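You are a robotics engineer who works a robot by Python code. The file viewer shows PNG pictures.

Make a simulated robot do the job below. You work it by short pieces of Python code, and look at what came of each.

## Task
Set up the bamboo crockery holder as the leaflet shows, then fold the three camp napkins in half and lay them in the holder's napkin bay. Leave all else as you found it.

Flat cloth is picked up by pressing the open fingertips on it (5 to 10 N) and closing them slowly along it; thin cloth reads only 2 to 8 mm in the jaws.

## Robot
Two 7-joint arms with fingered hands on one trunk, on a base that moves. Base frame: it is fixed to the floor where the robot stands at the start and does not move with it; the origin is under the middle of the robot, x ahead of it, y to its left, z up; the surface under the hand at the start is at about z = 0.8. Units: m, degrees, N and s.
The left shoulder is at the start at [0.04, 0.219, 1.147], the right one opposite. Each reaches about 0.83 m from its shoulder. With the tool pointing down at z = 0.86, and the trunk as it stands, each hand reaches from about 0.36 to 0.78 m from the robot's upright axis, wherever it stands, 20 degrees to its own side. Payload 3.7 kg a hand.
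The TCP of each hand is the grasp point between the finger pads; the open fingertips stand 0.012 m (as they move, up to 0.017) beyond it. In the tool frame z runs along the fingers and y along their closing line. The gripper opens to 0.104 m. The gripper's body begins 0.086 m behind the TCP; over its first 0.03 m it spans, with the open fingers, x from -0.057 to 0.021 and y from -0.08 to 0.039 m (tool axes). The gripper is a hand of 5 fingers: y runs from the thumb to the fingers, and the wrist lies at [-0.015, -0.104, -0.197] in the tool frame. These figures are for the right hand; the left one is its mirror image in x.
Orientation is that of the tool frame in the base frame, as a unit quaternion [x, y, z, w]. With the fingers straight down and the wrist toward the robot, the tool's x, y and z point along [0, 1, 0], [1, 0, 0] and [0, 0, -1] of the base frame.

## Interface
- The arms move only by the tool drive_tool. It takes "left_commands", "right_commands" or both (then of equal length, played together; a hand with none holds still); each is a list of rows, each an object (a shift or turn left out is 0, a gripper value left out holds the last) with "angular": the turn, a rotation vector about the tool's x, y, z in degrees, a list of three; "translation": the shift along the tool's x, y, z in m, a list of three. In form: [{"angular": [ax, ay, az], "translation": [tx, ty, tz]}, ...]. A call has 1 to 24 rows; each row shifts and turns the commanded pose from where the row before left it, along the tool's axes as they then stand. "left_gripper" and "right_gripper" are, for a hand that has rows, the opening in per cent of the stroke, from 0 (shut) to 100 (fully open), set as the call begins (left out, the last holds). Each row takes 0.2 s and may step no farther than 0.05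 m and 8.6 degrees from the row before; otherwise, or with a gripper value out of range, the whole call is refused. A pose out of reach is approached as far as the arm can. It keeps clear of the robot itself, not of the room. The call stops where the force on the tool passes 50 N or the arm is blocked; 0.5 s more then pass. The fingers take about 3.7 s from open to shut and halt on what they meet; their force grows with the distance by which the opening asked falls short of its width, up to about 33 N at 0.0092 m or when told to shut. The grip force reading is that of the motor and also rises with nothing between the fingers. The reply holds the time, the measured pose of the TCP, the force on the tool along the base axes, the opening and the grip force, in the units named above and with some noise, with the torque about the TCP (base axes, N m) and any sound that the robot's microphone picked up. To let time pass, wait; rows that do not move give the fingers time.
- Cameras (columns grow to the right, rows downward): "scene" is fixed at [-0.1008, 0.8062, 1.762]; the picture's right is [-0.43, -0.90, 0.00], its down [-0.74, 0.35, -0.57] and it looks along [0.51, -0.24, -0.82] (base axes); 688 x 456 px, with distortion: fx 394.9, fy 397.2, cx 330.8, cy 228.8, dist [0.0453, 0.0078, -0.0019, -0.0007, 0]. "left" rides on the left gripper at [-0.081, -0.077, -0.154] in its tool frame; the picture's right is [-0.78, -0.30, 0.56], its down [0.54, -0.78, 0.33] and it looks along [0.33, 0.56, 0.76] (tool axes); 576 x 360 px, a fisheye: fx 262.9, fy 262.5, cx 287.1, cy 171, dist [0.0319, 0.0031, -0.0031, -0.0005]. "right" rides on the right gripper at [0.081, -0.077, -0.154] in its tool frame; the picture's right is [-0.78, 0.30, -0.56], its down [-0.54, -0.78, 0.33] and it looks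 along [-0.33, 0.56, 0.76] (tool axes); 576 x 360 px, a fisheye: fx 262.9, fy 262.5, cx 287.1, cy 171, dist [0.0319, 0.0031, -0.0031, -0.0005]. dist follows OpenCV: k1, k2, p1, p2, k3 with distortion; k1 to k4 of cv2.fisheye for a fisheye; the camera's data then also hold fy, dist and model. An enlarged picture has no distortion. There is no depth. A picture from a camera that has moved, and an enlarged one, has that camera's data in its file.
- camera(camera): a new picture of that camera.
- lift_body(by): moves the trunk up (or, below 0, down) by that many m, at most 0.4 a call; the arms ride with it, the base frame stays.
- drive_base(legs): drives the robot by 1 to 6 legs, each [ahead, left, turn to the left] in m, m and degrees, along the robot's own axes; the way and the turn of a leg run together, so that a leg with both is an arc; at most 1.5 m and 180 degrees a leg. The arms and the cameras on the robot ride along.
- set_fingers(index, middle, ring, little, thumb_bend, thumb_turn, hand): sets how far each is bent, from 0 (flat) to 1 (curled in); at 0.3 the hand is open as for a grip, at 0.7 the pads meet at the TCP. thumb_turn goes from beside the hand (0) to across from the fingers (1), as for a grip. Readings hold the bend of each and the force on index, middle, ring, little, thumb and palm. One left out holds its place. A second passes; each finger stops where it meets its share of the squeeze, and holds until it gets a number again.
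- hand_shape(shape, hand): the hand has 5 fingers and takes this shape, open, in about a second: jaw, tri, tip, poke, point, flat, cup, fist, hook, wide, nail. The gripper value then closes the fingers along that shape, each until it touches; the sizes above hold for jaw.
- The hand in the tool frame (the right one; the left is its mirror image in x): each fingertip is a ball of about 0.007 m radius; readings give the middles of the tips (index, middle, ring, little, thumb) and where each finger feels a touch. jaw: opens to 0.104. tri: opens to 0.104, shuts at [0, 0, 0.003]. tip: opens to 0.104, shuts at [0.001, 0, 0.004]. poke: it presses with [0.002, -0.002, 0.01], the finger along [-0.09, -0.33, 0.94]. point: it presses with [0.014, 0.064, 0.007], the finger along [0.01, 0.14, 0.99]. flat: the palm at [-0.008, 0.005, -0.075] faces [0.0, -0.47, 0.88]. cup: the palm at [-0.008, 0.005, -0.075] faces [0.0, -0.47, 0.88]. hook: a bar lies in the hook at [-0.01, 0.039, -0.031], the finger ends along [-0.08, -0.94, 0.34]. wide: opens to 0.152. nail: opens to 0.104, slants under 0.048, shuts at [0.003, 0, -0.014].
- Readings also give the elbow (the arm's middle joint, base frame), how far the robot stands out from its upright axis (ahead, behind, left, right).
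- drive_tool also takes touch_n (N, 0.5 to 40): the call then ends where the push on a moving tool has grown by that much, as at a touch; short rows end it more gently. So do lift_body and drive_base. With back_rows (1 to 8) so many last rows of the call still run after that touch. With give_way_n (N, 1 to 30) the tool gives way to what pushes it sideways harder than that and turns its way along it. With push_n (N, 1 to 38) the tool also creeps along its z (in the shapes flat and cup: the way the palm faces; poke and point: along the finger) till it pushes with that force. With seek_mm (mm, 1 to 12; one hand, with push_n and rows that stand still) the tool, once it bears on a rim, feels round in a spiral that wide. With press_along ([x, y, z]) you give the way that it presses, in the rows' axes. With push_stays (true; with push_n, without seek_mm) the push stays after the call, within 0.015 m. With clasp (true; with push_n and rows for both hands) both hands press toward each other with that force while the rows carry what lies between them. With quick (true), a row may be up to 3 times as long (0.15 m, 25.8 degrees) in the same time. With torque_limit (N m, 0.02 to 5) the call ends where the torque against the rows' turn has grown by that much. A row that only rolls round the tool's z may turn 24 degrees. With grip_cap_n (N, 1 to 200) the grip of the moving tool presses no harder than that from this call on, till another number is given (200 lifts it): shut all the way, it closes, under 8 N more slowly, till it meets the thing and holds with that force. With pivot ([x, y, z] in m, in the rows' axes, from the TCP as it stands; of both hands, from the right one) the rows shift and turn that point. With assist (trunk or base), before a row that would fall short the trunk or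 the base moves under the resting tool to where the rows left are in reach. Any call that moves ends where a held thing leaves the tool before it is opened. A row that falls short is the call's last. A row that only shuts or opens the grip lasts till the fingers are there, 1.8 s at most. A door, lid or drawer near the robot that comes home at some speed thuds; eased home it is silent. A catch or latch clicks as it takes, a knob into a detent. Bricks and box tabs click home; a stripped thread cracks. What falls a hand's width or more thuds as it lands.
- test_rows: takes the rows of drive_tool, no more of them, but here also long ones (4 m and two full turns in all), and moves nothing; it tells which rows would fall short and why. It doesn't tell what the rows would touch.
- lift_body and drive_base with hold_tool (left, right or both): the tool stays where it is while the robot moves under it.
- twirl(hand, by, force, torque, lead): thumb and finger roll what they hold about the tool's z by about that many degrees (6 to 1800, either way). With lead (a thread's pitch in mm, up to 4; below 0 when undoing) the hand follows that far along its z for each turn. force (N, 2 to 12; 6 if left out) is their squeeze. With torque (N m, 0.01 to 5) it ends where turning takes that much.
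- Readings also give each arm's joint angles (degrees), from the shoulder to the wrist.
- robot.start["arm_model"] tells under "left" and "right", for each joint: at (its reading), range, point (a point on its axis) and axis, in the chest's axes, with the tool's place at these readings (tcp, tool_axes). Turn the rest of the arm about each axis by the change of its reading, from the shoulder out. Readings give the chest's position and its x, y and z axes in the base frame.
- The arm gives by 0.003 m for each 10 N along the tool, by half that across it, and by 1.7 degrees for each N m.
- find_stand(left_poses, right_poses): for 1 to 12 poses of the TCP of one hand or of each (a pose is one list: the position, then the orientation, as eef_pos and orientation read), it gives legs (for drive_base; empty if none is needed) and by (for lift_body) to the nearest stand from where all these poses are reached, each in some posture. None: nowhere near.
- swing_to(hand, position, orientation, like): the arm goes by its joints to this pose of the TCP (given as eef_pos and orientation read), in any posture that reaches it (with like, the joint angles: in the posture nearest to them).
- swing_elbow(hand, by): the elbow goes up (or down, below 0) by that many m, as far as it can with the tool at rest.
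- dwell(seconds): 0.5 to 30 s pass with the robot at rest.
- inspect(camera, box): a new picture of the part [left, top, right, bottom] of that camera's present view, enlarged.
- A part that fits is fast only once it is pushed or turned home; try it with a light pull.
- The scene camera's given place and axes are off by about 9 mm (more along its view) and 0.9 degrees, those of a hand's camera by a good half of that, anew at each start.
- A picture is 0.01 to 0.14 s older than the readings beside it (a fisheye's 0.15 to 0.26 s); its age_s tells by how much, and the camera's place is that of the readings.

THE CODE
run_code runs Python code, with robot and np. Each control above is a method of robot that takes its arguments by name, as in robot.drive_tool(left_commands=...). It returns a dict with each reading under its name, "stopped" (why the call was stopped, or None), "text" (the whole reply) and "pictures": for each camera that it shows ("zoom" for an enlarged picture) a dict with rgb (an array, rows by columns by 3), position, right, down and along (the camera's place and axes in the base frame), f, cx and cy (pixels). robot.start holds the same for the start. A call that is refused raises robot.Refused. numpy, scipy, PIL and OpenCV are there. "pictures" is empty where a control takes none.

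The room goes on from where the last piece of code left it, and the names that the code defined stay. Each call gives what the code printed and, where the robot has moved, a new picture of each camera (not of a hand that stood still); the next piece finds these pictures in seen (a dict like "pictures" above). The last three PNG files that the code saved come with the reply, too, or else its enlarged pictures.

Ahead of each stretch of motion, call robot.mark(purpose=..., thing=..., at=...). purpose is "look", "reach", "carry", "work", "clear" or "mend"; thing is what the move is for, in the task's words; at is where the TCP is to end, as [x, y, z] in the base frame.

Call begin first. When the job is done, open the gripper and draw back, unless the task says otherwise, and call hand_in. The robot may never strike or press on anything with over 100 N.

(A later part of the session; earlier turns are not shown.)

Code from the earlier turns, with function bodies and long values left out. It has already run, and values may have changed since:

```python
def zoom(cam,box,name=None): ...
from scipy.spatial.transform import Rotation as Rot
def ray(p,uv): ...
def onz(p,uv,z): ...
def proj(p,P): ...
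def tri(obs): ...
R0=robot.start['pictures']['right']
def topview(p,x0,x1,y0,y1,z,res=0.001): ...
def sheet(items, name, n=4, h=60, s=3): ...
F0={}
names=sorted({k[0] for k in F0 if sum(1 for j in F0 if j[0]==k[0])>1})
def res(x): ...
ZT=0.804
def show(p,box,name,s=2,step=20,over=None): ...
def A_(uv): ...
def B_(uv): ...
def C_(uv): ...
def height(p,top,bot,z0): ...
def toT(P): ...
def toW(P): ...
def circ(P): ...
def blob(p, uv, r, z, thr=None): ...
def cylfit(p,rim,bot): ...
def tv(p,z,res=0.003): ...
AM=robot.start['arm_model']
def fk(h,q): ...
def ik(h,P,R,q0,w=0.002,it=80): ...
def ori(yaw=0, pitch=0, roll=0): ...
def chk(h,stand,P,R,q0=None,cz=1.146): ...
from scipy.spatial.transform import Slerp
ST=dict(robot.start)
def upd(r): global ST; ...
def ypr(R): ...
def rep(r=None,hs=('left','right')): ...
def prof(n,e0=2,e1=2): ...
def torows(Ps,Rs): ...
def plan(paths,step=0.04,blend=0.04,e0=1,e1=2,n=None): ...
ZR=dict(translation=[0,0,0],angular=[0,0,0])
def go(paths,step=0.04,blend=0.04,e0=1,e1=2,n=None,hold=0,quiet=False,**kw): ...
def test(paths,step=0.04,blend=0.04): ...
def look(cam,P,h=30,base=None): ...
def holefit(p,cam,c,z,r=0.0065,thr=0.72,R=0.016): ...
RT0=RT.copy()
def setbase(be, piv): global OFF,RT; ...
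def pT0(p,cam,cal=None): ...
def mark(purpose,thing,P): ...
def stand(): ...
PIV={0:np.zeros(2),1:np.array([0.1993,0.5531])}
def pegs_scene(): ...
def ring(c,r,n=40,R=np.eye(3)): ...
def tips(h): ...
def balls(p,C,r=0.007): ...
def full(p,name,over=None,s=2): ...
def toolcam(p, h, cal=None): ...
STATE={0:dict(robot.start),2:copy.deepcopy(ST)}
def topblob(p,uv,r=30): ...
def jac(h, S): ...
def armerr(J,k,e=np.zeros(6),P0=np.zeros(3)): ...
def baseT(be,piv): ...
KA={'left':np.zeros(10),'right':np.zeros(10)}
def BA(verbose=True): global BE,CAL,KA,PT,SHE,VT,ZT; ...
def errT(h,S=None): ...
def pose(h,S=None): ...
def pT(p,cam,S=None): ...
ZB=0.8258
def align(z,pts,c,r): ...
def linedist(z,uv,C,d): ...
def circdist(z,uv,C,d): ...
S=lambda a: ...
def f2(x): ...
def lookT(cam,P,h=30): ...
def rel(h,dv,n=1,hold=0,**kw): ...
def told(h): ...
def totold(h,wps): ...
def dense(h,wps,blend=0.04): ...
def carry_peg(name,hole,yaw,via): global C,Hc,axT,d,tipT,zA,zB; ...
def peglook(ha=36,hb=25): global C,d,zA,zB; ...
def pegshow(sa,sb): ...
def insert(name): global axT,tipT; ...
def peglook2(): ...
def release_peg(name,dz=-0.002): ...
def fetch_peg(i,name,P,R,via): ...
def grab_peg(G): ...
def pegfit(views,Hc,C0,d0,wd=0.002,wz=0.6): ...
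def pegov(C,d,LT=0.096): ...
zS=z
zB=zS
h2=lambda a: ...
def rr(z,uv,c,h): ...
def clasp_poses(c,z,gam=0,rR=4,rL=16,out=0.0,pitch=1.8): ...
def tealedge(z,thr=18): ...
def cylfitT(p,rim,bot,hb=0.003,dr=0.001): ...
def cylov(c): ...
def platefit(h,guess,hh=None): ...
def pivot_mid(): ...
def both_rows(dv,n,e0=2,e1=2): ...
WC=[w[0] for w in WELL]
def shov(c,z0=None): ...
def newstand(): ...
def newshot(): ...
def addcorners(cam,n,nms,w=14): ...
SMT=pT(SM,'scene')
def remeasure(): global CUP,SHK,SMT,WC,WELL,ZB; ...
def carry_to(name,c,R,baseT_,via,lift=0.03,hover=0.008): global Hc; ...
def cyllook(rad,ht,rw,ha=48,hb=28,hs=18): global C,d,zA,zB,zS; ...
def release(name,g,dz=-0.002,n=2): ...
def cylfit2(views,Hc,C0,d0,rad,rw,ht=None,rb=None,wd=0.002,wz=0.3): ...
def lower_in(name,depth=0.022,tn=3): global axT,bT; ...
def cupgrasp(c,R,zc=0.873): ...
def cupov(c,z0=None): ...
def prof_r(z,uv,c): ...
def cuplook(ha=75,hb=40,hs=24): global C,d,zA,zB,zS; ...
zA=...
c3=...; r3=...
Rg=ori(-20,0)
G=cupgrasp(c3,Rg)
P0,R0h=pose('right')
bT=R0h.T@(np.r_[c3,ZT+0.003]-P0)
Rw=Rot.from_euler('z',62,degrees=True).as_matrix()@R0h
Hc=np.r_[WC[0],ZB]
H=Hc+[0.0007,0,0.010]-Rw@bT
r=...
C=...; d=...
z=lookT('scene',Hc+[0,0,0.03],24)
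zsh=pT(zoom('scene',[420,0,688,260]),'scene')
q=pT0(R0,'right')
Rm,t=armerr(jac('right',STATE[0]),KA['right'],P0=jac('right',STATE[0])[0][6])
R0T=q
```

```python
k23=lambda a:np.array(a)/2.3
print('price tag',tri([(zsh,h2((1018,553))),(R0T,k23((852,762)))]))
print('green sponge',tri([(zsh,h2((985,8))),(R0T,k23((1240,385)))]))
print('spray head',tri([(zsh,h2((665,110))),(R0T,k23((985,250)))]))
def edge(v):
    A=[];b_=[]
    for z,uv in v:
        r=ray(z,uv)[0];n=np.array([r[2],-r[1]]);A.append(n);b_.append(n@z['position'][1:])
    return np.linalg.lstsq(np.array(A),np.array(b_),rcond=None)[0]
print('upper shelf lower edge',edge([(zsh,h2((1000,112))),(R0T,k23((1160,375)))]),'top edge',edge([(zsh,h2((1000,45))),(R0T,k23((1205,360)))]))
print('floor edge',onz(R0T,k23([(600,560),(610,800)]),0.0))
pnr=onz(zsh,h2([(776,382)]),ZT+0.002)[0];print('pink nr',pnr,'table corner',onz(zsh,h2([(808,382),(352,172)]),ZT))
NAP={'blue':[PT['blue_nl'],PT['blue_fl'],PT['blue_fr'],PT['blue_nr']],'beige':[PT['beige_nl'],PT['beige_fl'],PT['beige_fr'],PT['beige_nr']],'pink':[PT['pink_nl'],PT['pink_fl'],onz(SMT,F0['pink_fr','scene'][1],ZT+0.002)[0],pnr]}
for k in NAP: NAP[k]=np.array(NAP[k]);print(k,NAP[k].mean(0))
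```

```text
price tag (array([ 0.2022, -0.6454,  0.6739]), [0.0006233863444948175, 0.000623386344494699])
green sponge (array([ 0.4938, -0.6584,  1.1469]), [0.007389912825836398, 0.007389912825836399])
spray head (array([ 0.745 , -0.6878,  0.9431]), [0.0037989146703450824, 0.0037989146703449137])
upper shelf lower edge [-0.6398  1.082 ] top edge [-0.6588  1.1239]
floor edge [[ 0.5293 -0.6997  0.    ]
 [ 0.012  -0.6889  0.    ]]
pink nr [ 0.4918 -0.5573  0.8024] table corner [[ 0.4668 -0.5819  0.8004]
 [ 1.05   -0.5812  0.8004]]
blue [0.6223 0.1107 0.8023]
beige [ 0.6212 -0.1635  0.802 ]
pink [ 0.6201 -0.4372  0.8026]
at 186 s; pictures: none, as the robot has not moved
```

```python
def pair(c,z,yaw,pitch=0,half=0.095,roll=11):
    Rz=Rot.from_euler('z',yaw,degrees=True);o={}
    for h,sg in [('right',1),('left',-1)]:
        R=Rz.as_matrix()@Rot.from_euler('y',-pitch,degrees=True).as_matrix()@ori(0,0,sg*roll)
        o[h]=(np.r_[c[:2],z]+Rz.apply([0,-sg*half,0])-R@[0,0,0.004],R)
    return o
q0s={'right':[[76,35,-82,79,-128,61,-129],[76,30,-88,125,-135,70,-128]],'left':[[65,12,-55,50,43,-58,35],[40,60,-45,135,40,-70,75]]}
def best(h,st,P,R,cz):
    rs=[chk(h,st,P,R,q0=q,cz=cz) for q in q0s[h]];return min(rs,key=lambda r:round(r[1],3))
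def show_cfg(st,cz,items):
    print(st,cz)
    for n,o in items:
        s_=''
        for h in ('left','right'):
            q,e,el=best(h,st,*o[h],cz);s_+=' %s %s e%.3f el%s'%(h[0],q.round(0).astype(int).tolist(),e,el.round(2).tolist())
        print('  ',n,s_)
bay=0.631
for st in [(0.2,-0.1,55),(0.2,0.0,45),(0.19,0.08,35)]:
    show_cfg(st,1.146,[('start',pair([bay,0.43],0.92,90)),('end',pair([bay,0.313],0.817,90,22))])
for st in [(0.19,0.72,-45),(0.17,0.6,-30)]:
    show_cfg(st,1.146,[('start',pair([bay,0.43],0.92,-90)),('end',pair([bay,0.313],0.817,-90,-15))])
show_cfg((0.18,-0.03,-25),1.146,[('pink0',pair([0.62,-0.437],0.808,0)),('up',pair([0.62,-0.437],0.95,0))])
show_cfg((0.18,-0.05,-45),1.146,[('pink90',pair([0.62,-0.437],0.808,-90)),('up',pair([0.62,-0.437],0.95,-90))])
def mirror(c,z,tilt=0,half=0.095):
    Rt=Rot.from_euler('x',tilt,degrees=True).as_matrix()
    return {'left':(np.r_[c[0]+half,c[1],z],Rt@ori(-90)),'right':(np.r_[c[0]-half,c[1],z],Rt@ori(90))}
for st in [(0.17,0.3,0),(0.17,0.22,0),(0.17,0.3,-15)]:
    show_cfg(st,1.146,[('m start',mirror([bay,0.43],0.92)),('m end',mirror([bay,0.313],0.817,20)),('m blue',mirror([0.622,0.11],0.81))])
```

```text
(0.2, -0.1, 55) 1.146
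   start  l [67, 6, -58, 73, 20, -96, 85] e0.000 el[0.2, 0.31, 1.03] r [91, 25, -99, 55, -86, 42, -169] e0.089 el[0.67, -0.02, 1.15]
   end  l [46, -2, -73, 83, -17, -102, 99] e0.000 el[0.2, 0.23, 0.93] r [94, 33, -144, 64, -128, -26, -115] e0.000 el[0.69, -0.06, 1.15]
(0.2, 0.0, 45) 1.146
   start  l [66, 17, -66, 97, 27, -112, 106] e0.000 el[0.22, 0.44, 1.03] r [91, 25, -98, 66, -87, 43, -169] e0.079 el[0.68, -0.0, 1.15]
   end  l [28, -7, -63, 92, -41, -112, 91] e0.000 el[0.22, 0.25, 0.88] r [96, 33, -144, 73, -131, -27, -120] e0.000 el[0.69, -0.05, 1.16]
(0.19, 0.08, 35) 1.146
   start  l [84, 23, -89, 109, 51, -112, 137] e0.000 el[0.28, 0.54, 1.11] r [93, 24, -101, 73, -86, 42, -169] e0.093 el[0.66, 0.0, 1.16]
   end  l [14, -16, -54, 93, -62, -112, 86] e0.000 el[0.23, 0.25, 0.86] r [95, 30, -143, 71, -140, -33, -115] e0.000 el[0.66, -0.04, 1.16]
(0.19, 0.72, -45) 1.146
   start  l [63, 35, -47, 73, 82, -75, -16] e0.000 el[0.67, 0.79, 1.04] r [85, 3, -91, 100, -127, 112, -40] e0.000 el[0.29, 0.31, 1.12]
   end  l [75, 1, -54, 15, 72, -69, -34] e0.047 el[0.58, 0.62, 1.08] r [66, 19, -78, 87, -136, 92, -65] e0.000 el[0.2, 0.28, 1.03]
(0.17, 0.6, -30) 1.146
   start  l [65, 30, -49, 70, 86, -80, -27] e0.000 el[0.61, 0.76, 1.04] r [96, -3, -101, 102, -106, 111, -14] e0.000 el[0.38, 0.26, 1.18]
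   end  l [78, -10, -53, 5, 75, -71, -49] e0.014 el[0.54, 0.55, 1.1] r [61, 23, -77, 104, -139, 106, -43] e0.000 el[0.27, 0.16, 1.0]
(0.18, -0.03, -25) 1.146
   pink0  l [52, -5, -67, 76, 9, -92, 92] e0.000 el[0.52, 0.0, 0.96] r [82, 48, -105, 77, -90, 31, -169] e0.038 el[0.23, -0.54, 1.11]
   up  l [67, -6, -62, 82, 20, -107, 90] e0.000 el[0.55, -0.02, 1.03] r [87, 52, -86, 81, -90, 54, -169] e0.033 el[0.21, -0.55, 1.14]
(0.18, -0.05, -45) 1.146
   pink90  l [65, 13, -49, 35, 79, -62, -36] e0.000 el[0.6, -0.09, 1.03] r [63, 13, -83, 91, -153, 101, -59] e0.000 el[0.21, -0.47, 1.01]
   up  l [75, 17, -48, 46, 77, -75, -22] e0.000 el[0.63, -0.08, 1.08] r [80, 14, -79, 98, -136, 112, -60] e0.000 el[0.23, -0.49, 1.1]
(0.17, 0.3, 0) 1.146
   m start  l [68, 28, -52, 66, 92, -87, -59] e0.000 el[0.48, 0.65, 1.05] r [101, 10, -108, 105, -93, 35, -169] e0.024 el[0.52, 0.04, 1.2]
   m end  l [68, 4, -66, 50, 73, -81, -50] e0.000 el[0.51, 0.52, 1.04] r [102, 23, -144, 108, -118, -18, -162] e0.000 el[0.5, -0.03, 1.19]
   m blue  l [75, -20, -90, 19, 114, -56, -63] e0.010 el[0.49, 0.39, 1.07] r [105, 49, -144, 126, -129, 16, -169] e0.079 el[0.42, -0.15, 1.18]
(0.17, 0.22, 0) 1.146
   m start  l [67, 35, -49, 63, 95, -91, -68] e0.000 el[0.46, 0.61, 1.06] r [93, 0, -98, 91, -97, 44, -169] e0.040 el[0.53, 0.02, 1.16]
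   m end  l [66, 16, -64, 59, 75, -83, -53] e0.000 el[0.5, 0.51, 1.03] r [96, 15, -133, 102, -110, -9, -166] e0.000 el[0.52, -0.07, 1.16]
   m blue  l [65, -5, -62, 41, 81, -67, -56] e0.000 el[0.5, 0.39, 1.02] r [107, 36, -144, 122, -118, 10, -169] e0.040 el[0.46, -0.18, 1.21]
(0.17, 0.3, -15) 1.146
   m start  l [57, 53, -45, 84, 98, -82, -52] e0.000 el[0.5, 0.69, 1.05] r [95, -3, -101, 99, -100, 39, -169] e0.069 el[0.46, 0.03, 1.17]
   m end  l [62, 29, -62, 73, 74, -81, -38] e0.000 el[0.55, 0.56, 1.02] r [102, 2, -144, 94, -129, -27, -145] e0.000 el[0.45, -0.01, 1.2]
   m blue  l [63, 6, -61, 52, 77, -63, -42] e0.000 el[0.54, 0.44, 1.01] r [106, 27, -144, 118, -124, 7, -169] e0.086 el[0.39, -0.13, 1.21]
at 186 s; pictures: none, as the robot has not moved
```

```python
import inspect as _i
print(stand())
print(ST.keys())
print(NAP)
```

```text
[ 0.2437  0.4538 -0.4466]
dict_keys(['stopped', 'text', 'time_s', 'left_eef_pos', 'left_orientation', 'left_contact_force', 'left_ft_torque', 'left_finger_gap', 'left_finger_force', 'left_shape', 'left_bend', 'left_finger forces', 'left_fingertips', 'left_joint angles', 'left_elbow', 'right_eef_pos', 'right_orientation', 'right_contact_force', 'right_ft_torque', 'right_finger_gap', 'right_finger_force', 'right_shape', 'right_bend', 'right_finger forces', 'right_fingertips', 'right_joint angles', 'right_elbow', 'trunk travel left (down, up)', 'robot x, y, heading', 'stands out', 'chest position', 'chest axes', 'pictures', 'arm_model', "right joints allow a turn about the tool's z of", 'left_mean force', 'right_mean force', 'right_touch', 'stopped in row 7 (right hand)', 'stopped in row 3 (right hand)', "left joints allow a turn about the tool's z of", 'left_touch', 'stopped in row 6 (right hand)', 'stopped in row 5 (right hand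)'])
{'blue': array([[ 0.4988,  0.2391,  0.8023],
       [ 0.7509,  0.2311,  0.8024],
       [ 0.7458, -0.0177,  0.8016],
       [ 0.4939, -0.0099,  0.8028]]), 'beige': array([[ 0.4979, -0.0353,  0.802 ],
       [ 0.7499, -0.0428,  0.8016],
       [ 0.7443, -0.2919,  0.8021],
       [ 0.4925, -0.284 ,  0.8022]]), 'pink': array([[ 0.4966, -0.309 ,  0.8021],
       [ 0.7493, -0.3186,  0.8033],
       [ 0.7426, -0.564 ,  0.8024],
       [ 0.4918, -0.5573,  0.8024]])}
at 186 s; pictures: none, as the robot has not moved
```

```python
r=robot.camera(camera='scene')
from PIL import Image
Image.fromarray(r['pictures']['scene']['rgb']).resize((1376,912),Image.LANCZOS).save('/tmp/sc.png')
rep(None)
print(ST['trunk travel left (down, up)'],ST['stands out'],ST['chest position'])
for h in ('left','right'):
    m=robot.start['arm_model'][h]
    print(h,{k:(np.array(v).round(3).tolist() if k!='x' else v) for k,v in m.items()} if isinstance(m,dict) else m)
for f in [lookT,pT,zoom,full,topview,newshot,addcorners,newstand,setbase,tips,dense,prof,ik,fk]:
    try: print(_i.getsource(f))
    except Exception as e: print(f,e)
```

```text
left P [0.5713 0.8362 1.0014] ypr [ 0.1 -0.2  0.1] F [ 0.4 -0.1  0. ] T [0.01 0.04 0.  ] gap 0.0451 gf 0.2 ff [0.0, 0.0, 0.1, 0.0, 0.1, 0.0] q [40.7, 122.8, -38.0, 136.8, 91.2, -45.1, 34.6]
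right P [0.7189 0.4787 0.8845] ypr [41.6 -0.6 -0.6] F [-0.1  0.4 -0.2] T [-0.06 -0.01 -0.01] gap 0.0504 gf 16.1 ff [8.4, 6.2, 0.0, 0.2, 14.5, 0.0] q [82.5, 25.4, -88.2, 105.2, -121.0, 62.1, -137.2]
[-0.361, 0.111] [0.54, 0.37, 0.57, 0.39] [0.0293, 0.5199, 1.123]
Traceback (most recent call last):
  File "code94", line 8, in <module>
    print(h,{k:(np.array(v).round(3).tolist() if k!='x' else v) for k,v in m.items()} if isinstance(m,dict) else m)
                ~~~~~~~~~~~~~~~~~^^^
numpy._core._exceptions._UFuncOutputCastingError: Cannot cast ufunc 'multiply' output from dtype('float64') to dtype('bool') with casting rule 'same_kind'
at 186 s; pictures: sc.png
```

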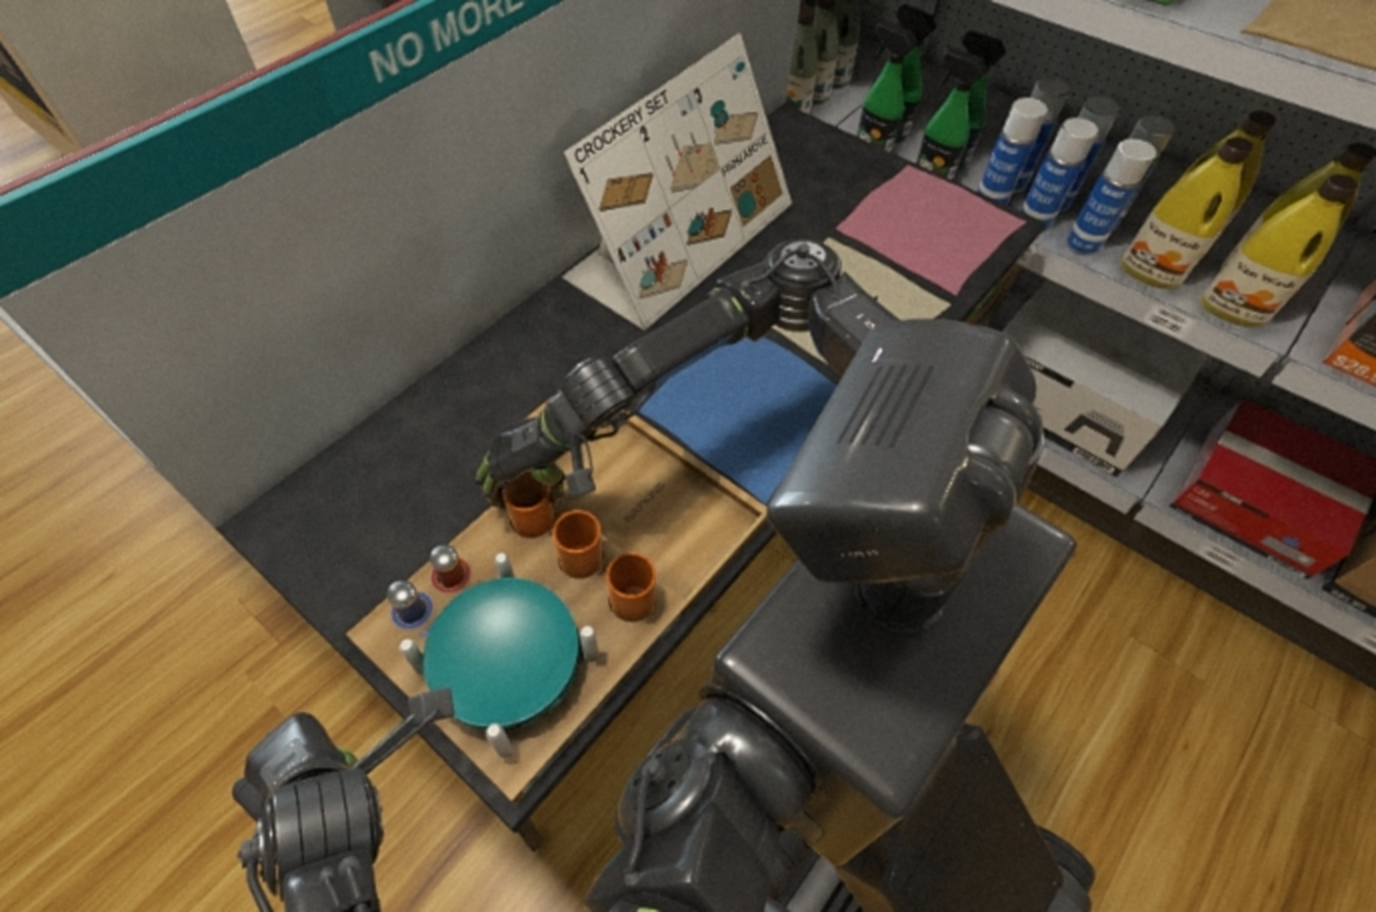

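```python
import itertools,time
t0=time.time()
def margin(h,q):
    rg=np.array(AM[h]['range']);m=np.minimum(q-rg[:,0],rg[:,1]-q);m[3]=min(q[3]-20,144-q[3]);return m.min(),int(m.argmin())+1
ac=0.628
for hd in (-35,-45,-55):
  for a in (0.22,):
    for cz in (1.12,):
      print('hd',hd,'a',a,'cz',cz)
      for db in (0.05,0.12,0.2,0.28,0.36,0.44):
        s_='  db %.2f'%db
        for nm,z,pt in (('low',0.81,0),('low-15',0.82,-15),('hi',0.96,0)):
            o=pair(np.array([ac,0.]),z,-90,pt,half=0.098)
            for h in ('left','right'):
                q,e,el=best(h,(a,db,hd),*o[h],cz);m=margin(h,q)
                s_+=' | %s %s e%.3f m%3d/q%d'%(nm,h[0],e,m[0],m[1])
        print(s_)
print(time.time()-t0)
```

```text
hd -35 a 0.22 cz 1.12
  db 0.05 | low l e0.000 m 46/q4 | low r e0.029 m  3/q2 | low-15 l e0.000 m 34/q6 | low-15 r e0.000 m  3/q6 | hi l e0.000 m 32/q6 | hi r e0.023 m  3/q2
  db 0.12 | low l e0.000 m 48/q6 | low r e0.000 m  3/q6 | low-15 l e0.000 m 32/q6 | low-15 r e0.000 m  3/q6 | hi l e0.000 m 31/q6 | hi r e0.000 m  3/q6
  db 0.20 | low l e0.000 m 47/q6 | low r e0.000 m  4/q6 | low-15 l e0.000 m 32/q6 | low-15 r e0.000 m  3/q6 | hi l e0.000 m 31/q6 | hi r e0.000 m  3/q6
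  db 0.28 | low l e0.000 m 44/q2 | low r e0.000 m  3/q6 | low-15 l e0.000 m 33/q4 | low-15 r e0.000 m  3/q6 | hi l e0.000 m 33/q6 | hi r e0.000 m  3/q6
  db 0.36 | low l e0.000 m 20/q4 | low r e0.000 m  3/q6 | low-15 l e0.008 m-12/q4 | low-15 r e0.000 m 11/q6 | hi l e0.000 m 26/q4 | hi r e0.000 m  3/q6
  db 0.44 | low l e0.044 m -4/q4 | low r e0.000 m 12/q6 | low-15 l e0.060 m  0/q4 | low-15 r e0.000 m 20/q6 | hi l e0.059 m -8/q4 | hi r e0.000 m  3/q6
hd -45 a 0.22 cz 1.12
  db 0.05 | low l e0.000 m 38/q4 | low r e0.057 m  3/q2 | low-15 l e0.000 m 39/q4 | low-15 r e0.010 m  3/q2 | hi l e0.000 m 34/q4 | hi r e0.057 m  3/q2
  db 0.12 | low l e0.000 m 43/q4 | low r e0.007 m  3/q2 | low-15 l e0.000 m 37/q6 | low-15 r e0.000 m  3/q6 | hi l e0.000 m 37/q6 | hi r e0.003 m  3/q2
  db 0.20 | low l e0.000 m 52/q4 | low r e0.000 m  3/q6 | low-15 l e0.000 m 34/q6 | low-15 r e0.000 m  3/q6 | hi l e0.000 m 34/q6 | hi r e0.000 m  3/q6
  db 0.28 | low l e0.000 m 50/q6 | low r e0.000 m  3/q6 | low-15 l e0.000 m 34/q6 | low-15 r e0.000 m  5/q6 | hi l e0.000 m 33/q6 | hi r e0.000 m  3/q6
  db 0.36 | low l e0.000 m 39/q4 | low r e0.000 m  4/q6 | low-15 l e0.000 m 22/q4 | low-15 r e0.000 m 13/q6 | hi l e0.000 m 35/q6 | hi r e0.000 m  3/q6
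  db 0.44 | low l e0.000 m  0/q4 | low r e0.000 m 14/q5 | low-15 l e0.037 m -3/q4 | low-15 r e0.000 m 22/q6 | hi l e0.000 m 12/q4 | hi r e0.000 m  3/q6
hd -55 a 0.22 cz 1.12
  db 0.05 | low l e0.000 m 33/q4 | low r e0.081 m  3/q2 | low-15 l e0.000 m 33/q4 | low-15 r e0.040 m  3/q2 | hi l e0.000 m 29/q4 | hi r e0.090 m  3/q2
  db 0.12 | low l e0.000 m 36/q4 | low r e0.034 m  3/q2 | low-15 l e0.000 m 38/q4 | low-15 r e0.000 m  4/q6 | hi l e0.000 m 32/q4 | hi r e0.037 m  3/q2
  db 0.20 | low l e0.000 m 43/q4 | low r e0.000 m  4/q6 | low-15 l e0.000 m 40/q6 | low-15 r e0.000 m  3/q6 | hi l e0.000 m 39/q4 | hi r e0.000 m  3/q6
  db 0.28 | low l e0.000 m 54/q4 | low r e0.000 m  3/q6 | low-15 l e0.000 m 36/q6 | low-15 r e0.000 m  9/q6 | hi l e0.000 m 36/q6 | hi r e0.000 m  3/q6
  db 0.36 | low l e0.000 m 52/q6 | low r e0.000 m  9/q6 | low-15 l e0.000 m 36/q6 | low-15 r e0.000 m 16/q6 | hi l e0.000 m 35/q6 | hi r e0.000 m  3/q6
  db 0.44 | low l e0.000 m 29/q4 | low r e0.000 m 13/q5 | low-15 l e0.000 m  1/q4 | low-15 r e0.000 m 25/q6 | hi l e0.000 m 35/q4 | hi r e0.000 m  8/q6
1.1783580780029297
at 186 s; pictures: none, as the robot has not moved
```

```python
def emu(o,st):
    s0=stand();Rz=Rot.from_euler('z',s0[2]-st[2],degrees=True).as_matrix()
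    return {h:(Rz@(P-[st[0],st[1],0])+[s0[0],s0[1],0],Rz@R) for h,(P,R) in o.items()}
def seq(lst): return {h:[o[h] for o in lst] for h in ('left','right')}
def tst(paths):
    c=plan(paths,n=24);t=robot.test_rows(**c);return t['text']
cb=np.array([0.6223,0.1107])
for st in [(0.22,0.47,-45),(0.22,0.49,-55),(0.22,0.52,-62),(0.22,0.55,-70)]:
    L=[pair(cb,0.97,-90,half=0.098),pair(cb,0.81,-90,half=0.098),pair(cb,0.95,-90,half=0.098),pair(cb+[0,0.11],0.93,-90,half=0.098),pair(cb,0.82,-90,-15,half=0.098),pair(cb-[0,0.03],0.9,-90,-15,half=0.098)]
    L=[emu(o,st) for o in L]
    p=seq(L);p['right']=[(pose('right')[0]+[0,0,0.09],pose('right')[1])]+p['right'];p['left']=[pose('left')]+p['left']
    # rows waypoint by waypoint, so the hands stay in step
    c={h+'_commands':torows(np.array([told(h)[0]]+[w[0] for w in totold(h,p[h])]),np.array([told(h)[1]]+[w[1] for w in totold(h,p[h])])) for h in p}
    print(st,len(c['left_commands']));print(robot.test_rows(**c)['text'][:900])
```

```text
(0.22, 0.47, -45) 7
every row is in reach
left fingertips at the last pose, as now bent (base frame): [[0.595, 0.842, 0.89], [0.583, 0.866, 0.946], [0.587, 0.883, 0.951], [0.591, 0.894, 0.955], [0.54, 0.862, 0.907]]
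right fingertips at the last pose, as now bent (base frame): [[0.531, 0.661, 0.893], [0.524, 0.645, 0.889], [0.513, 0.63, 0.892], [0.512, 0.613, 0.9], [0.469, 0.676, 0.91]]
(0.22, 0.49, -55) 7
every row is in reach
left fingertips at the last pose, as now bent (base frame): [[0.55, 0.931, 0.891], [0.534, 0.953, 0.946], [0.535, 0.97, 0.952], [0.537, 0.982, 0.956], [0.492, 0.942, 0.908]]
right fingertips at the last pose, as now bent (base frame): [[0.517, 0.743, 0.893], [0.513, 0.725, 0.89], [0.505, 0.709, 0.892], [0.507, 0.693, 0.9], [0.453, 0.746, 0.91]]
(0.22, 0.52, -62) 7
every row is in reach
left fingertips at the last pose, as now bent (base frame): [[0.526, 0.99, 0.891], [0.506, 1.009, 0.946], [0.506, 1.027, 0.952], [0.506, 1.039, 0.956], [0.467, 0.993, 0.908]]
right fingertips at the last pose, as now bent (base frame): [[0.516, 0.799, 0.893], [0.514, 0.782, 0.89], [0.508, 0.764, 0.892], [0.511, 0.748, 0.9], [0.452, 0.795, 0.911]]
(0.22, 0.55, -70) 7
every row is in reach
left fingertips at the last pose, as now bent (base frame): [[0.485, 1.057, 0.891], [0.463, 1.073, 0.947], [0.46, 1.09, 0.952], [0.459, 1.102, 0.956], [0.426, 1.052, 0.908]]
right fingertips at the last pose, as now bent (base frame): [[0.501, 0.867, 0.894], [0.502, 0.85, 0.891], [0.498, 0.832, 0.893], [0.504, 0.816, 0.901], [0.438, 0.854, 0.911]]
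at 186 s; pictures: scene
```

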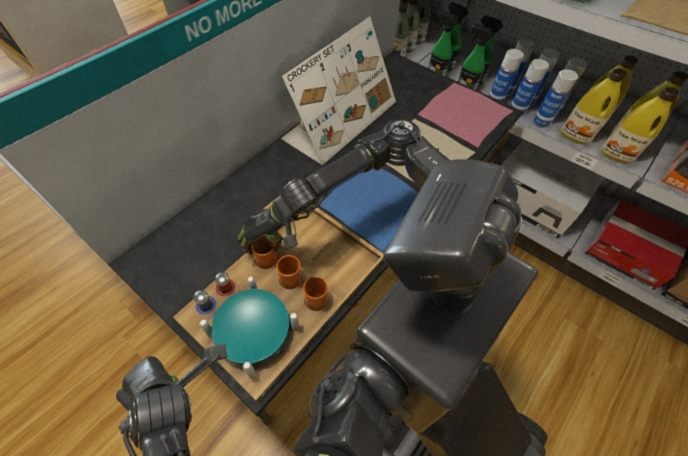

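```python
print(np.array(ST['left_elbow'])@RT0,np.array(ST['right_elbow'])@RT0)
for h in ('left','right'): print(h,fk(h,np.array(ST[h+'_joint angles']))[2].round(3).tolist())
def follow(h,st,cz,poses,q):
    Rz=Rot.from_euler('z',st[2],degrees=True).as_matrix();o=np.array([st[0],st[1],cz]);out=[]
    p,r,_,_=fk(h,q)
    for P,R in poses:
        Pc=Rz.T@(P-o);Rc=Rz.T@R;sl=Slerp([0,1],Rot.from_matrix([r,Rc]))
        for u in np.linspace(0.1,1,10): q,e=ik(h,p+(Pc-p)*u,sl(u).as_matrix(),q)
        p,r,pts,_=fk(h,q);out.append((q.round(0).astype(int).tolist(),round(e,3),(Rz@pts[3]+o).round(2).tolist(),(Rz@pts[5]+o).round(2).tolist()))
    return out
for st,cz in [((0.22,0.49,-55),1.123),((0.22,0.49,-55),1.18),((0.22,0.49,-55),1.22)]:
    L=[pair(cb,0.97,-90,half=0.098),pair(cb,0.81,-90,half=0.098),pair(cb,0.95,-90,half=0.098),pair(cb+[0,0.11],0.93,-90,half=0.098),pair(cb,0.82,-90,-15,half=0.098)]
    print(st,cz)
    for h in ('left','right'):
        for l in follow(h,st,cz,seq(L)[h],np.array(ST[h+'_joint angles'])): print('  ',h,l)
```

```text
[0.194  0.9504 1.2559] [0.5736 0.1179 1.086 ]
left [[0.039, 0.148, 0.001], [0.039, 0.217, 0.001], [0.006, 0.297, 0.04], [-0.054, 0.49, 0.134], [0.039, 0.47, 0.121], [0.217, 0.394, 0.078], [0.251, 0.395, 0.034]]
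right [[0.039, -0.153, 0.0], [0.039, -0.221, 0.0], [0.124, -0.262, -0.011], [0.332, -0.339, -0.038], [0.368, -0.251, -0.039], [0.404, -0.055, -0.037], [0.428, -0.033, -0.082]]
(0.22, 0.49, -55) 1.123
   left ([-63, 142, 49, 74, 140, -42, -19], np.float64(0.0), [0.71, 0.49, 1.23], [0.77, 0.22, 1.16])
   left ([-63, 144, 28, 89, 161, -14, -38], np.float64(0.061), [0.71, 0.49, 1.23], [0.75, 0.26, 1.04])
   left ([-62, 144, 43, 75, 147, -37, -24], np.float64(0.0), [0.7, 0.49, 1.23], [0.77, 0.22, 1.14])
   left ([-50, 127, 32, 96, 139, -32, -23], np.float64(0.0), [0.72, 0.59, 1.24], [0.77, 0.33, 1.12])
   left ([-63, 144, 33, 85, 139, -29, -15], np.float64(0.08), [0.7, 0.49, 1.23], [0.75, 0.24, 1.07])
   right ([87, 7, -79, 99, -130, 112, -61], np.float64(0.0), [0.23, 0.06, 1.11], [0.47, 0.22, 1.16])
   right ([73, 8, -93, 95, -144, 99, -55], np.float64(0.0), [0.22, 0.07, 1.03], [0.47, 0.22, 1.0])
   right ([85, 7, -81, 99, -131, 111, -60], np.float64(0.0), [0.23, 0.06, 1.1], [0.47, 0.22, 1.14])
   right ([91, -5, -91, 103, -120, 112, -39], np.float64(0.0), [0.28, 0.1, 1.13], [0.47, 0.33, 1.12])
   right ([80, 12, -95, 92, -124, 86, -57], np.float64(0.0), [0.2, 0.05, 1.07], [0.47, 0.16, 1.04])
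(0.22, 0.49, -55) 1.18
   left ([59, 32, -35, 75, 70, -80, -8], np.float64(0.0), [0.69, 0.48, 1.06], [0.77, 0.22, 1.16])
   left ([46, 29, -37, 64, 67, -63, -21], np.float64(0.0), [0.66, 0.49, 1.0], [0.77, 0.22, 1.0])
   left ([57, 32, -35, 74, 69, -78, -9], np.float64(0.0), [0.69, 0.48, 1.05], [0.77, 0.22, 1.14])
   left ([40, 49, -27, 95, 77, -76, -7], np.float64(0.0), [0.7, 0.59, 1.03], [0.77, 0.33, 1.12])
   left ([58, 22, -43, 51, 63, -75, -17], np.float64(0.0), [0.66, 0.43, 1.03], [0.77, 0.16, 1.04])
   right ([79, 7, -82, 99, -137, 110, -61], np.float64(0.0), [0.22, 0.06, 1.12], [0.47, 0.22, 1.16])
   right ([66, 7, -95, 90, -151, 94, -55], np.float64(0.0), [0.21, 0.08, 1.05], [0.47, 0.22, 1.0])
   right ([78, 8, -84, 99, -139, 108, -60], np.float64(0.0), [0.22, 0.06, 1.11], [0.47, 0.22, 1.14])
   right ([81, -5, -94, 102, -130, 112, -40], np.float64(0.0), [0.28, 0.1, 1.13], [0.47, 0.33, 1.12])
   right ([73, 11, -95, 88, -131, 83, -58], np.float64(0.0), [0.2, 0.06, 1.08], [0.47, 0.16, 1.04])
(0.22, 0.49, -55) 1.22
   left ([55, 32, -35, 74, 69, -76, -10], np.float64(0.0), [0.69, 0.48, 1.08], [0.77, 0.22, 1.16])
   left ([45, 26, -37, 58, 68, -59, -26], np.float64(0.0), [0.65, 0.48, 1.03], [0.77, 0.22, 1.0])
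   left ([53, 32, -36, 73, 68, -74, -12], np.float64(0.0), [0.68, 0.48, 1.07], [0.77, 0.22, 1.14])
   left ([36, 49, -28, 94, 75, -71, -10], np.float64(0.0), [0.69, 0.6, 1.06], [0.77, 0.33, 1.12])
   left ([56, 20, -43, 44, 63, -71, -22], np.float64(0.0), [0.65, 0.42, 1.06], [0.77, 0.16, 1.04])
   right ([74, 8, -84, 98, -142, 107, -60], np.float64(0.0), [0.22, 0.07, 1.14], [0.47, 0.22, 1.16])
   right ([61, 6, -96, 85, -155, 90, -55], np.float64(0.0), [0.21, 0.1, 1.07], [0.47, 0.22, 1.0])
   right ([73, 8, -85, 97, -144, 105, -60], np.float64(0.0), [0.22, 0.07, 1.13], [0.47, 0.22, 1.14])
   right ([73, -5, -94, 101, -139, 112, -42], np.float64(0.0), [0.27, 0.11, 1.13], [0.47, 0.33, 1.12])
   right ([66, 10, -94, 84, -137, 81, -60], np.float64(0.0), [0.2, 0.07, 1.09], [0.47, 0.16, 1.04])
at 186 s; pictures: none, as the robot has not moved
```

```python
def leg_to(st):
    s0=stand();th=np.radians(st[2]-s0[2]);c,s=np.cos(np.radians(s0[2])),np.sin(np.radians(s0[2]))
    d=np.array([[c,s],[-s,c]])@(np.array(st[:2])-s0[:2])
    if abs(th)>1e-3:
        A=np.array([[np.sin(th),-(1-np.cos(th))],[1-np.cos(th),np.sin(th)]])/th;d=np.linalg.solve(A,d)
    return [float(d[0]),float(d[1]),float(np.degrees(th))]
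print(np.array(ST['left_fingertips']))
P,R=release('cup 3',67,dz=-0.0005,n=3);rep(None,['right'])
r=upd(robot.lift_body(by=0.075));rep(r)
print(ST['chest position'],leg_to((0.22,0.49,-55)))
```

```text
[[ 0.0003  0.0308  0.004 ]
 [ 0.0096 -0.0049 -0.0472]
 [ 0.0249 -0.007  -0.0549]
 [ 0.0365 -0.0084 -0.0608]
 [-0.0001 -0.0311  0.0028]]
right P [0.7188 0.4793 0.8835] ypr [41.6 -0.5 -0.6] F [ 0.   0.5 -0.4] T [-0.04 -0.   -0.02] gap 0.0708 gf 0.0 ff [0.0, 0.0, 0.0, 0.1, 0.0, 0.0] q [82.4, 25.3, -88.3, 105.1, -121.3, 62.0, -137.1]
stopped: None t 188.7 {}
left P [0.571  0.836  1.0757] ypr [ 0.1 -0.2  0.1] F [0.4 0.  0.4] T [ 0.    0.08 -0.01] gap 0.0451 gf 0.0 ff [0.0, 0.0, 0.0, 0.0, 0.0, 0.0] q [40.7, 123.0, -38.1, 137.0, 91.2, -44.9, 34.7]
right P [0.7193 0.4793 0.9581] ypr [41.6 -0.6 -0.6] F [-0.1  0.8 -0.5] T [-0.08 -0.03 -0.02] gap 0.0708 gf 0.1 ff [0.0, 0.0, 0.1, 0.0, 0.0, 0.1] q [82.3, 25.3, -88.1, 105.2, -121.3, 62.1, -137.2]
[0.0296, 0.5203, 1.198] [-0.03936487219428945, 0.021873079808206686, -54.553440517998226]
at 189 s; pictures: scene, right, left
```

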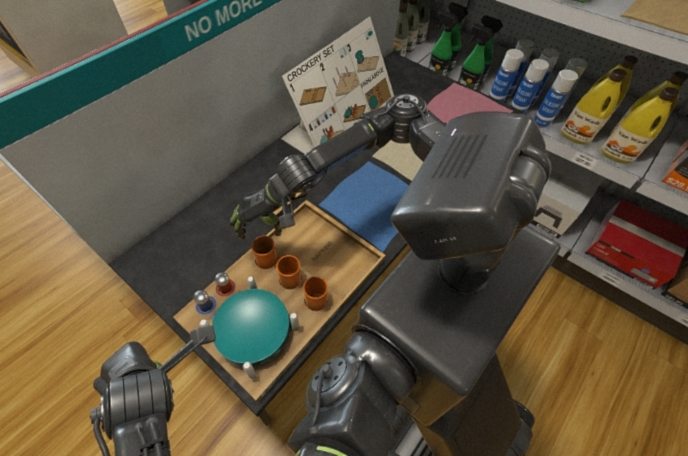

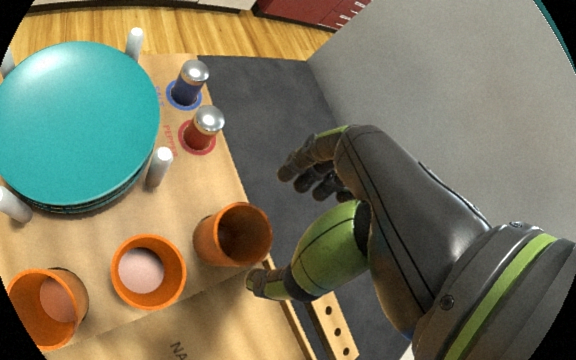

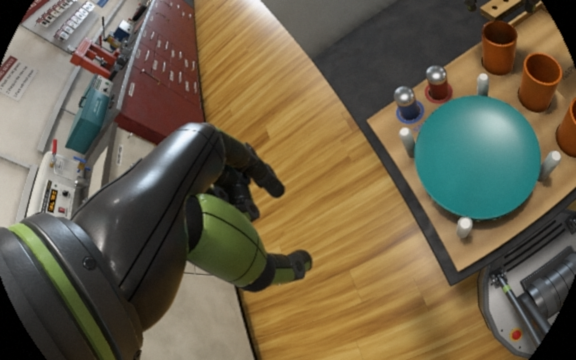

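```python
HALF=0.098
mark('reach','blue napkin',pair(cb,0.81,-90,half=HALF)['right'][0])
r=upd(robot.drive_base(legs=[leg_to((0.22,0.49,-55))]));rep(r);print(stand(),ST['chest position'])
r=upd(robot.hand_shape(shape='tip',hand='right'));rep(r,['right']);print(np.array(ST['right_fingertips']))
print(np.array(ST['left_elbow'])@RT0,np.array(ST['right_elbow'])@RT0)
```

```text
stopped: None t 191.6 {}
left P [0.7198 0.4488 1.0761] ypr [-54.3  -0.1   0.1] F [ 0.2 -0.5  0.2] T [0.08 0.04 0.01] gap 0.0451 gf 0.0 ff [0.0, 0.0, 0.0, 0.0, 0.1, 0.1] q [40.7, 123.0, -38.0, 136.9, 91.3, -45.0, 34.6]
right P [0.5164 0.122  0.9591] ypr [-12.1  -0.5  -0.5] F [ 0.7  0.2 -0.5] T [-0.03  0.04 -0.01] gap 0.0708 gf 0.1 ff [0.0, 0.1, 0.0, 0.1, 0.1, 0.0] q [82.4, 25.3, -88.0, 105.0, -120.7, 61.9, -137.9]
[  0.2205   0.4962 -54.5466] [-0.006, 0.5425, 1.198]
stopped: None t 192.5 {}
right P [0.516  0.1217 0.9592] ypr [-12.1  -0.5  -0.5] F [ 0.6  0.4 -0.4] T [-0.06  0.05 -0.02] gap 0.0917 gf 0.1 ff [0.1, 0.0, 0.0, 0.0, 0.1, 0.0] q [82.4, 25.4, -88.0, 105.1, -120.8, 61.9, -137.8]
[[-0.0005  0.0576  0.0019]
 [-0.0084 -0.0039 -0.0432]
 [-0.0248 -0.0065 -0.0527]
 [-0.0352 -0.0092 -0.0572]
 [ 0.0011 -0.0592  0.0026]]
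[0.5907 0.8217 1.332 ] [0.1367 0.0284 1.16  ]
at 193 s; pictures: scene, right, left
```

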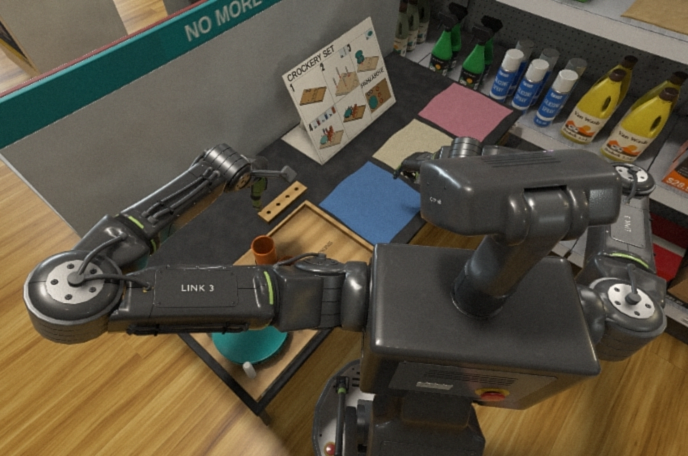

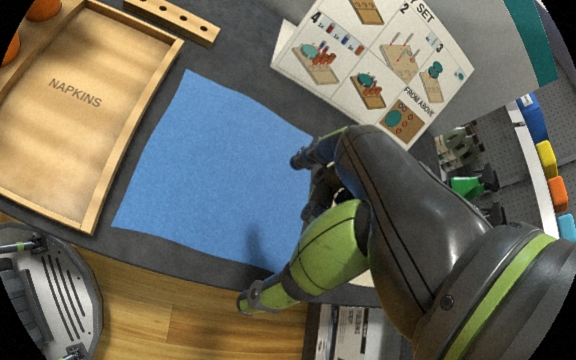

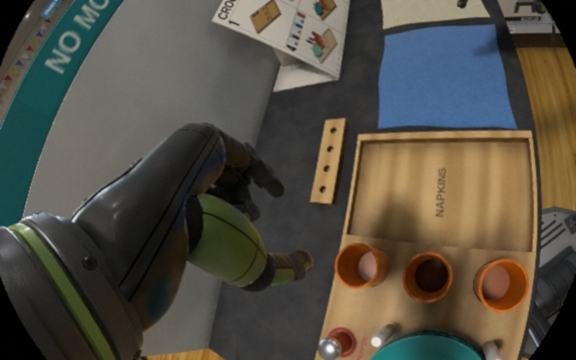

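```python
print(list(PT.keys()))
k=newstand();n=newshot()
it=addcorners('right',n,['blue_nl','blue_fl','bfr'])+addcorners('left',n,['blue_fl','blue_fr','blue_nr','beige_fl'])
```

```text
['bayfr', 'beige_fl', 'beige_fr', 'beige_nl', 'beige_nr', 'bfr', 'blue_fl', 'blue_fr', 'blue_nl', 'blue_nr', 'h_fl', 'h_fr', 'h_nl', 'h_nr', 'leaf2', 'peg0', 'peg1', 'peg2', 'peg3', 'pink_fl', 'pink_nl', 'rack0', 'rack1', 'toph_fl', 'toph_fr', 'toph_nl']
at 200 s; pictures: 462_zoom.png, 464_zoom.png, 466_zoom.png
```

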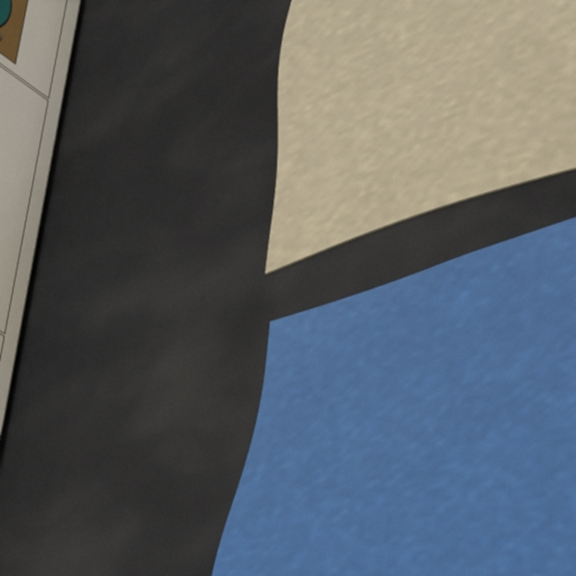

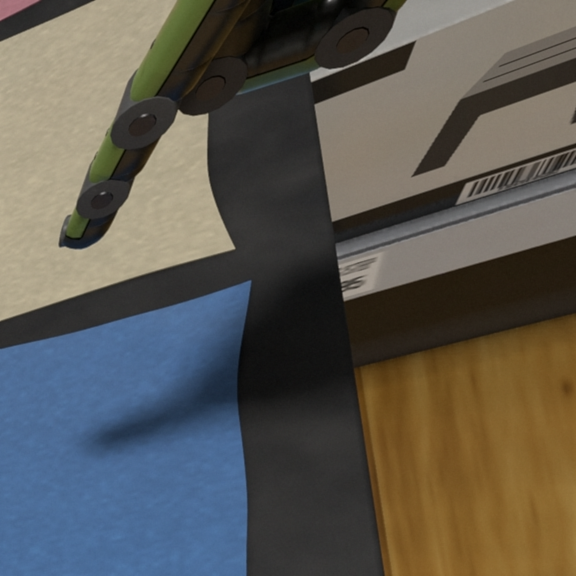

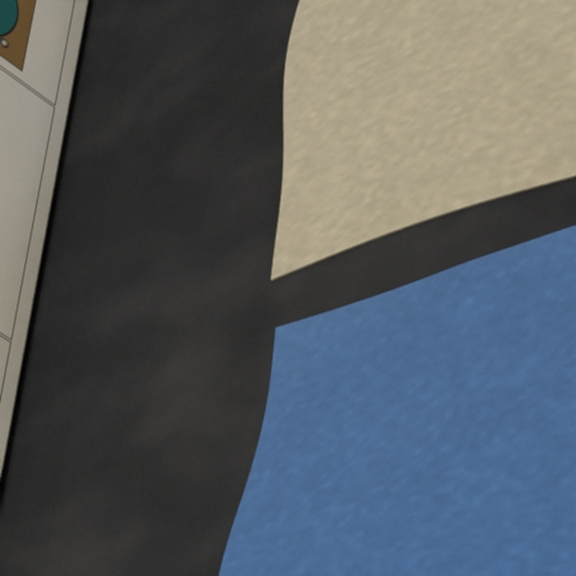

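```python
sheet(it,'/tmp/s.png',n=4,h=70,s=2)
for k_,z,uv in it: print(k_,uv,proj(z,PT[k_])[0],(onz(z,uv,PT[k_][2])-PT[k_]).round(4))
```

```text
blue_nl [331.9556 264.2346] [332.872  264.1552] [[-0.      0.0001  0.    ]]
blue_fl [318.7631 320.2523] [320.6759 319.1862] [[-0.0006  0.0003  0.    ]]
bfr [321.9848 329.7823] [324.4472 329.7068] [[-0.0005  0.0004  0.    ]]
blue_fl [274.2171 301.3932] [267.6901 306.5875] [[-0.0015 -0.0013  0.    ]]
blue_fr [269.3431 321.0885] [263.3644 323.7124] [[-0.0021 -0.0004  0.    ]]
blue_nr [251.0199 279.4658] [246.2044 282.4514] [[-0.0017 -0.001   0.    ]]
beige_fl [270.1835 279.8621] [264.3471 282.7457] [[-0.0021 -0.0005  0.    ]]
at 200 s; pictures: s.png
```

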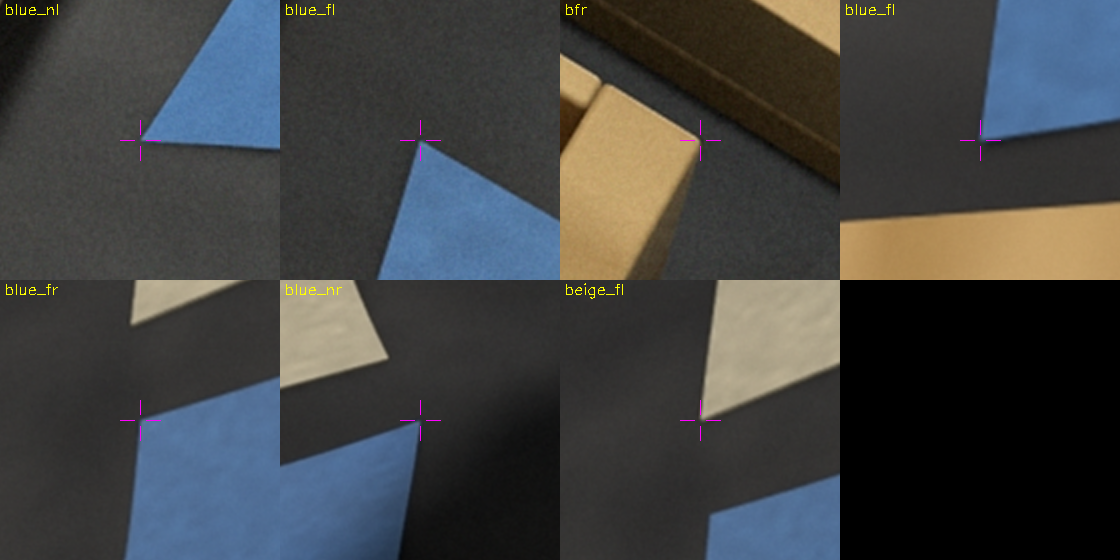

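```python
BA(verbose=False);setbase(BE[k],PIV[k]);print(BE[k],stand())
def napk(nm):
    C=np.array([PT[nm+'_'+c] for c in ('nl','fl','fr','nr')]) if nm+'_nr' in PT and nm+'_fr' in PT else NAP[nm]
    n_=(C[0]+C[3])/2;f_=(C[1]+C[2])/2;d=f_-n_
    return (n_+f_)[:2]/2,np.degrees(np.arctan2(d[1],d[0]))
cb,yb=napk('blue');print(cb,yb)
o=pair(cb,0.84,-90+yb,half=HALF);o1=pair(cb,0.90,-90+yb,half=HALF)
paths=seq([o1,o]);test(paths)
r=go(paths,step=0.04,blend=0.04,left_gripper=58,right_gripper=58)
print(np.array(ST['left_elbow'])@RT0,np.array(ST['right_elbow'])@RT0,ST['chest position'])
for h in ('left','right'): print(h,o[h][0],tips(h)[[0,4]],np.array(ST[h+'_fingertips'])[[0,4]])
```

```text
[ 0.0011 -0.0009 -0.0016] [  0.2211   0.4964 -54.5224]
[0.6224 0.1104] -1.8523089959572587
15 every row is in reach
left fingertips at the last pose, as now bent (base frame): [[0.622, 0.379, 0.837], [0.625, 0.417, 0.885], [0.64, 0.426, 0.89], [0.651, 0.432, 0.894], [0.598, 0.435, 0.838]]
right fingertips at the last pose, as now bent (base frame): [[0.449, 0.275, 0.843], [0.408, 0.324, 0.89], [0.391, 0.32, 0.895], [0.379, 0.315, 0.898], [0.403, 0.383, 0.845]]
stopped: None t 205.4 {"left joints allow a turn about the tool's z of": [30.0, -130.0], "right joints allow a turn about the tool's z of": [280.0, -150.0]}
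left P [0.7226 0.1075 0.843 ] ypr [-91.6  -0.2 -10.8] F [ 0.4 -0.4  0.4] T [ 0.07  0.03 -0.04] gap 0.0586 gf 0.0 ff [0.1, 0.1, 0.0, 0.1, 0.0, 0.0] q [48.8, 29.1, -39.4, 63.7, 69.0, -63.7, -20.8]
right P [0.5231 0.1135 0.844 ] ypr [-91.9  -0.1  10.8] F [ 0.8  0.2 -0.2] T [-0.03  0.08 -0.04] gap 0.0605 gf 0.0 ff [0.0, 0.0, 0.1, 0.1, 0.1, 0.0] q [71.5, 6.8, -98.9, 92.2, -144.4, 94.6, -49.6]
[0.6679 0.4887 1.0239] [0.2223 0.0799 1.0961] [-0.0043, 0.5407, 1.1988]
left [0.7211 0.1072 0.8439] [[0.7211 0.0706 0.8389]
 [0.7236 0.1455 0.84  ]] [[ 0.0003  0.0369  0.004 ]
 [ 0.0005 -0.038   0.0031]]
right [0.5236 0.1136 0.8439] [[0.5227 0.0762 0.8402]
 [0.5255 0.1511 0.841 ]] [[ 0.0002  0.0373  0.0039]
 [ 0.0006 -0.0376  0.0033]]
at 205 s; pictures: scene, right, left
```

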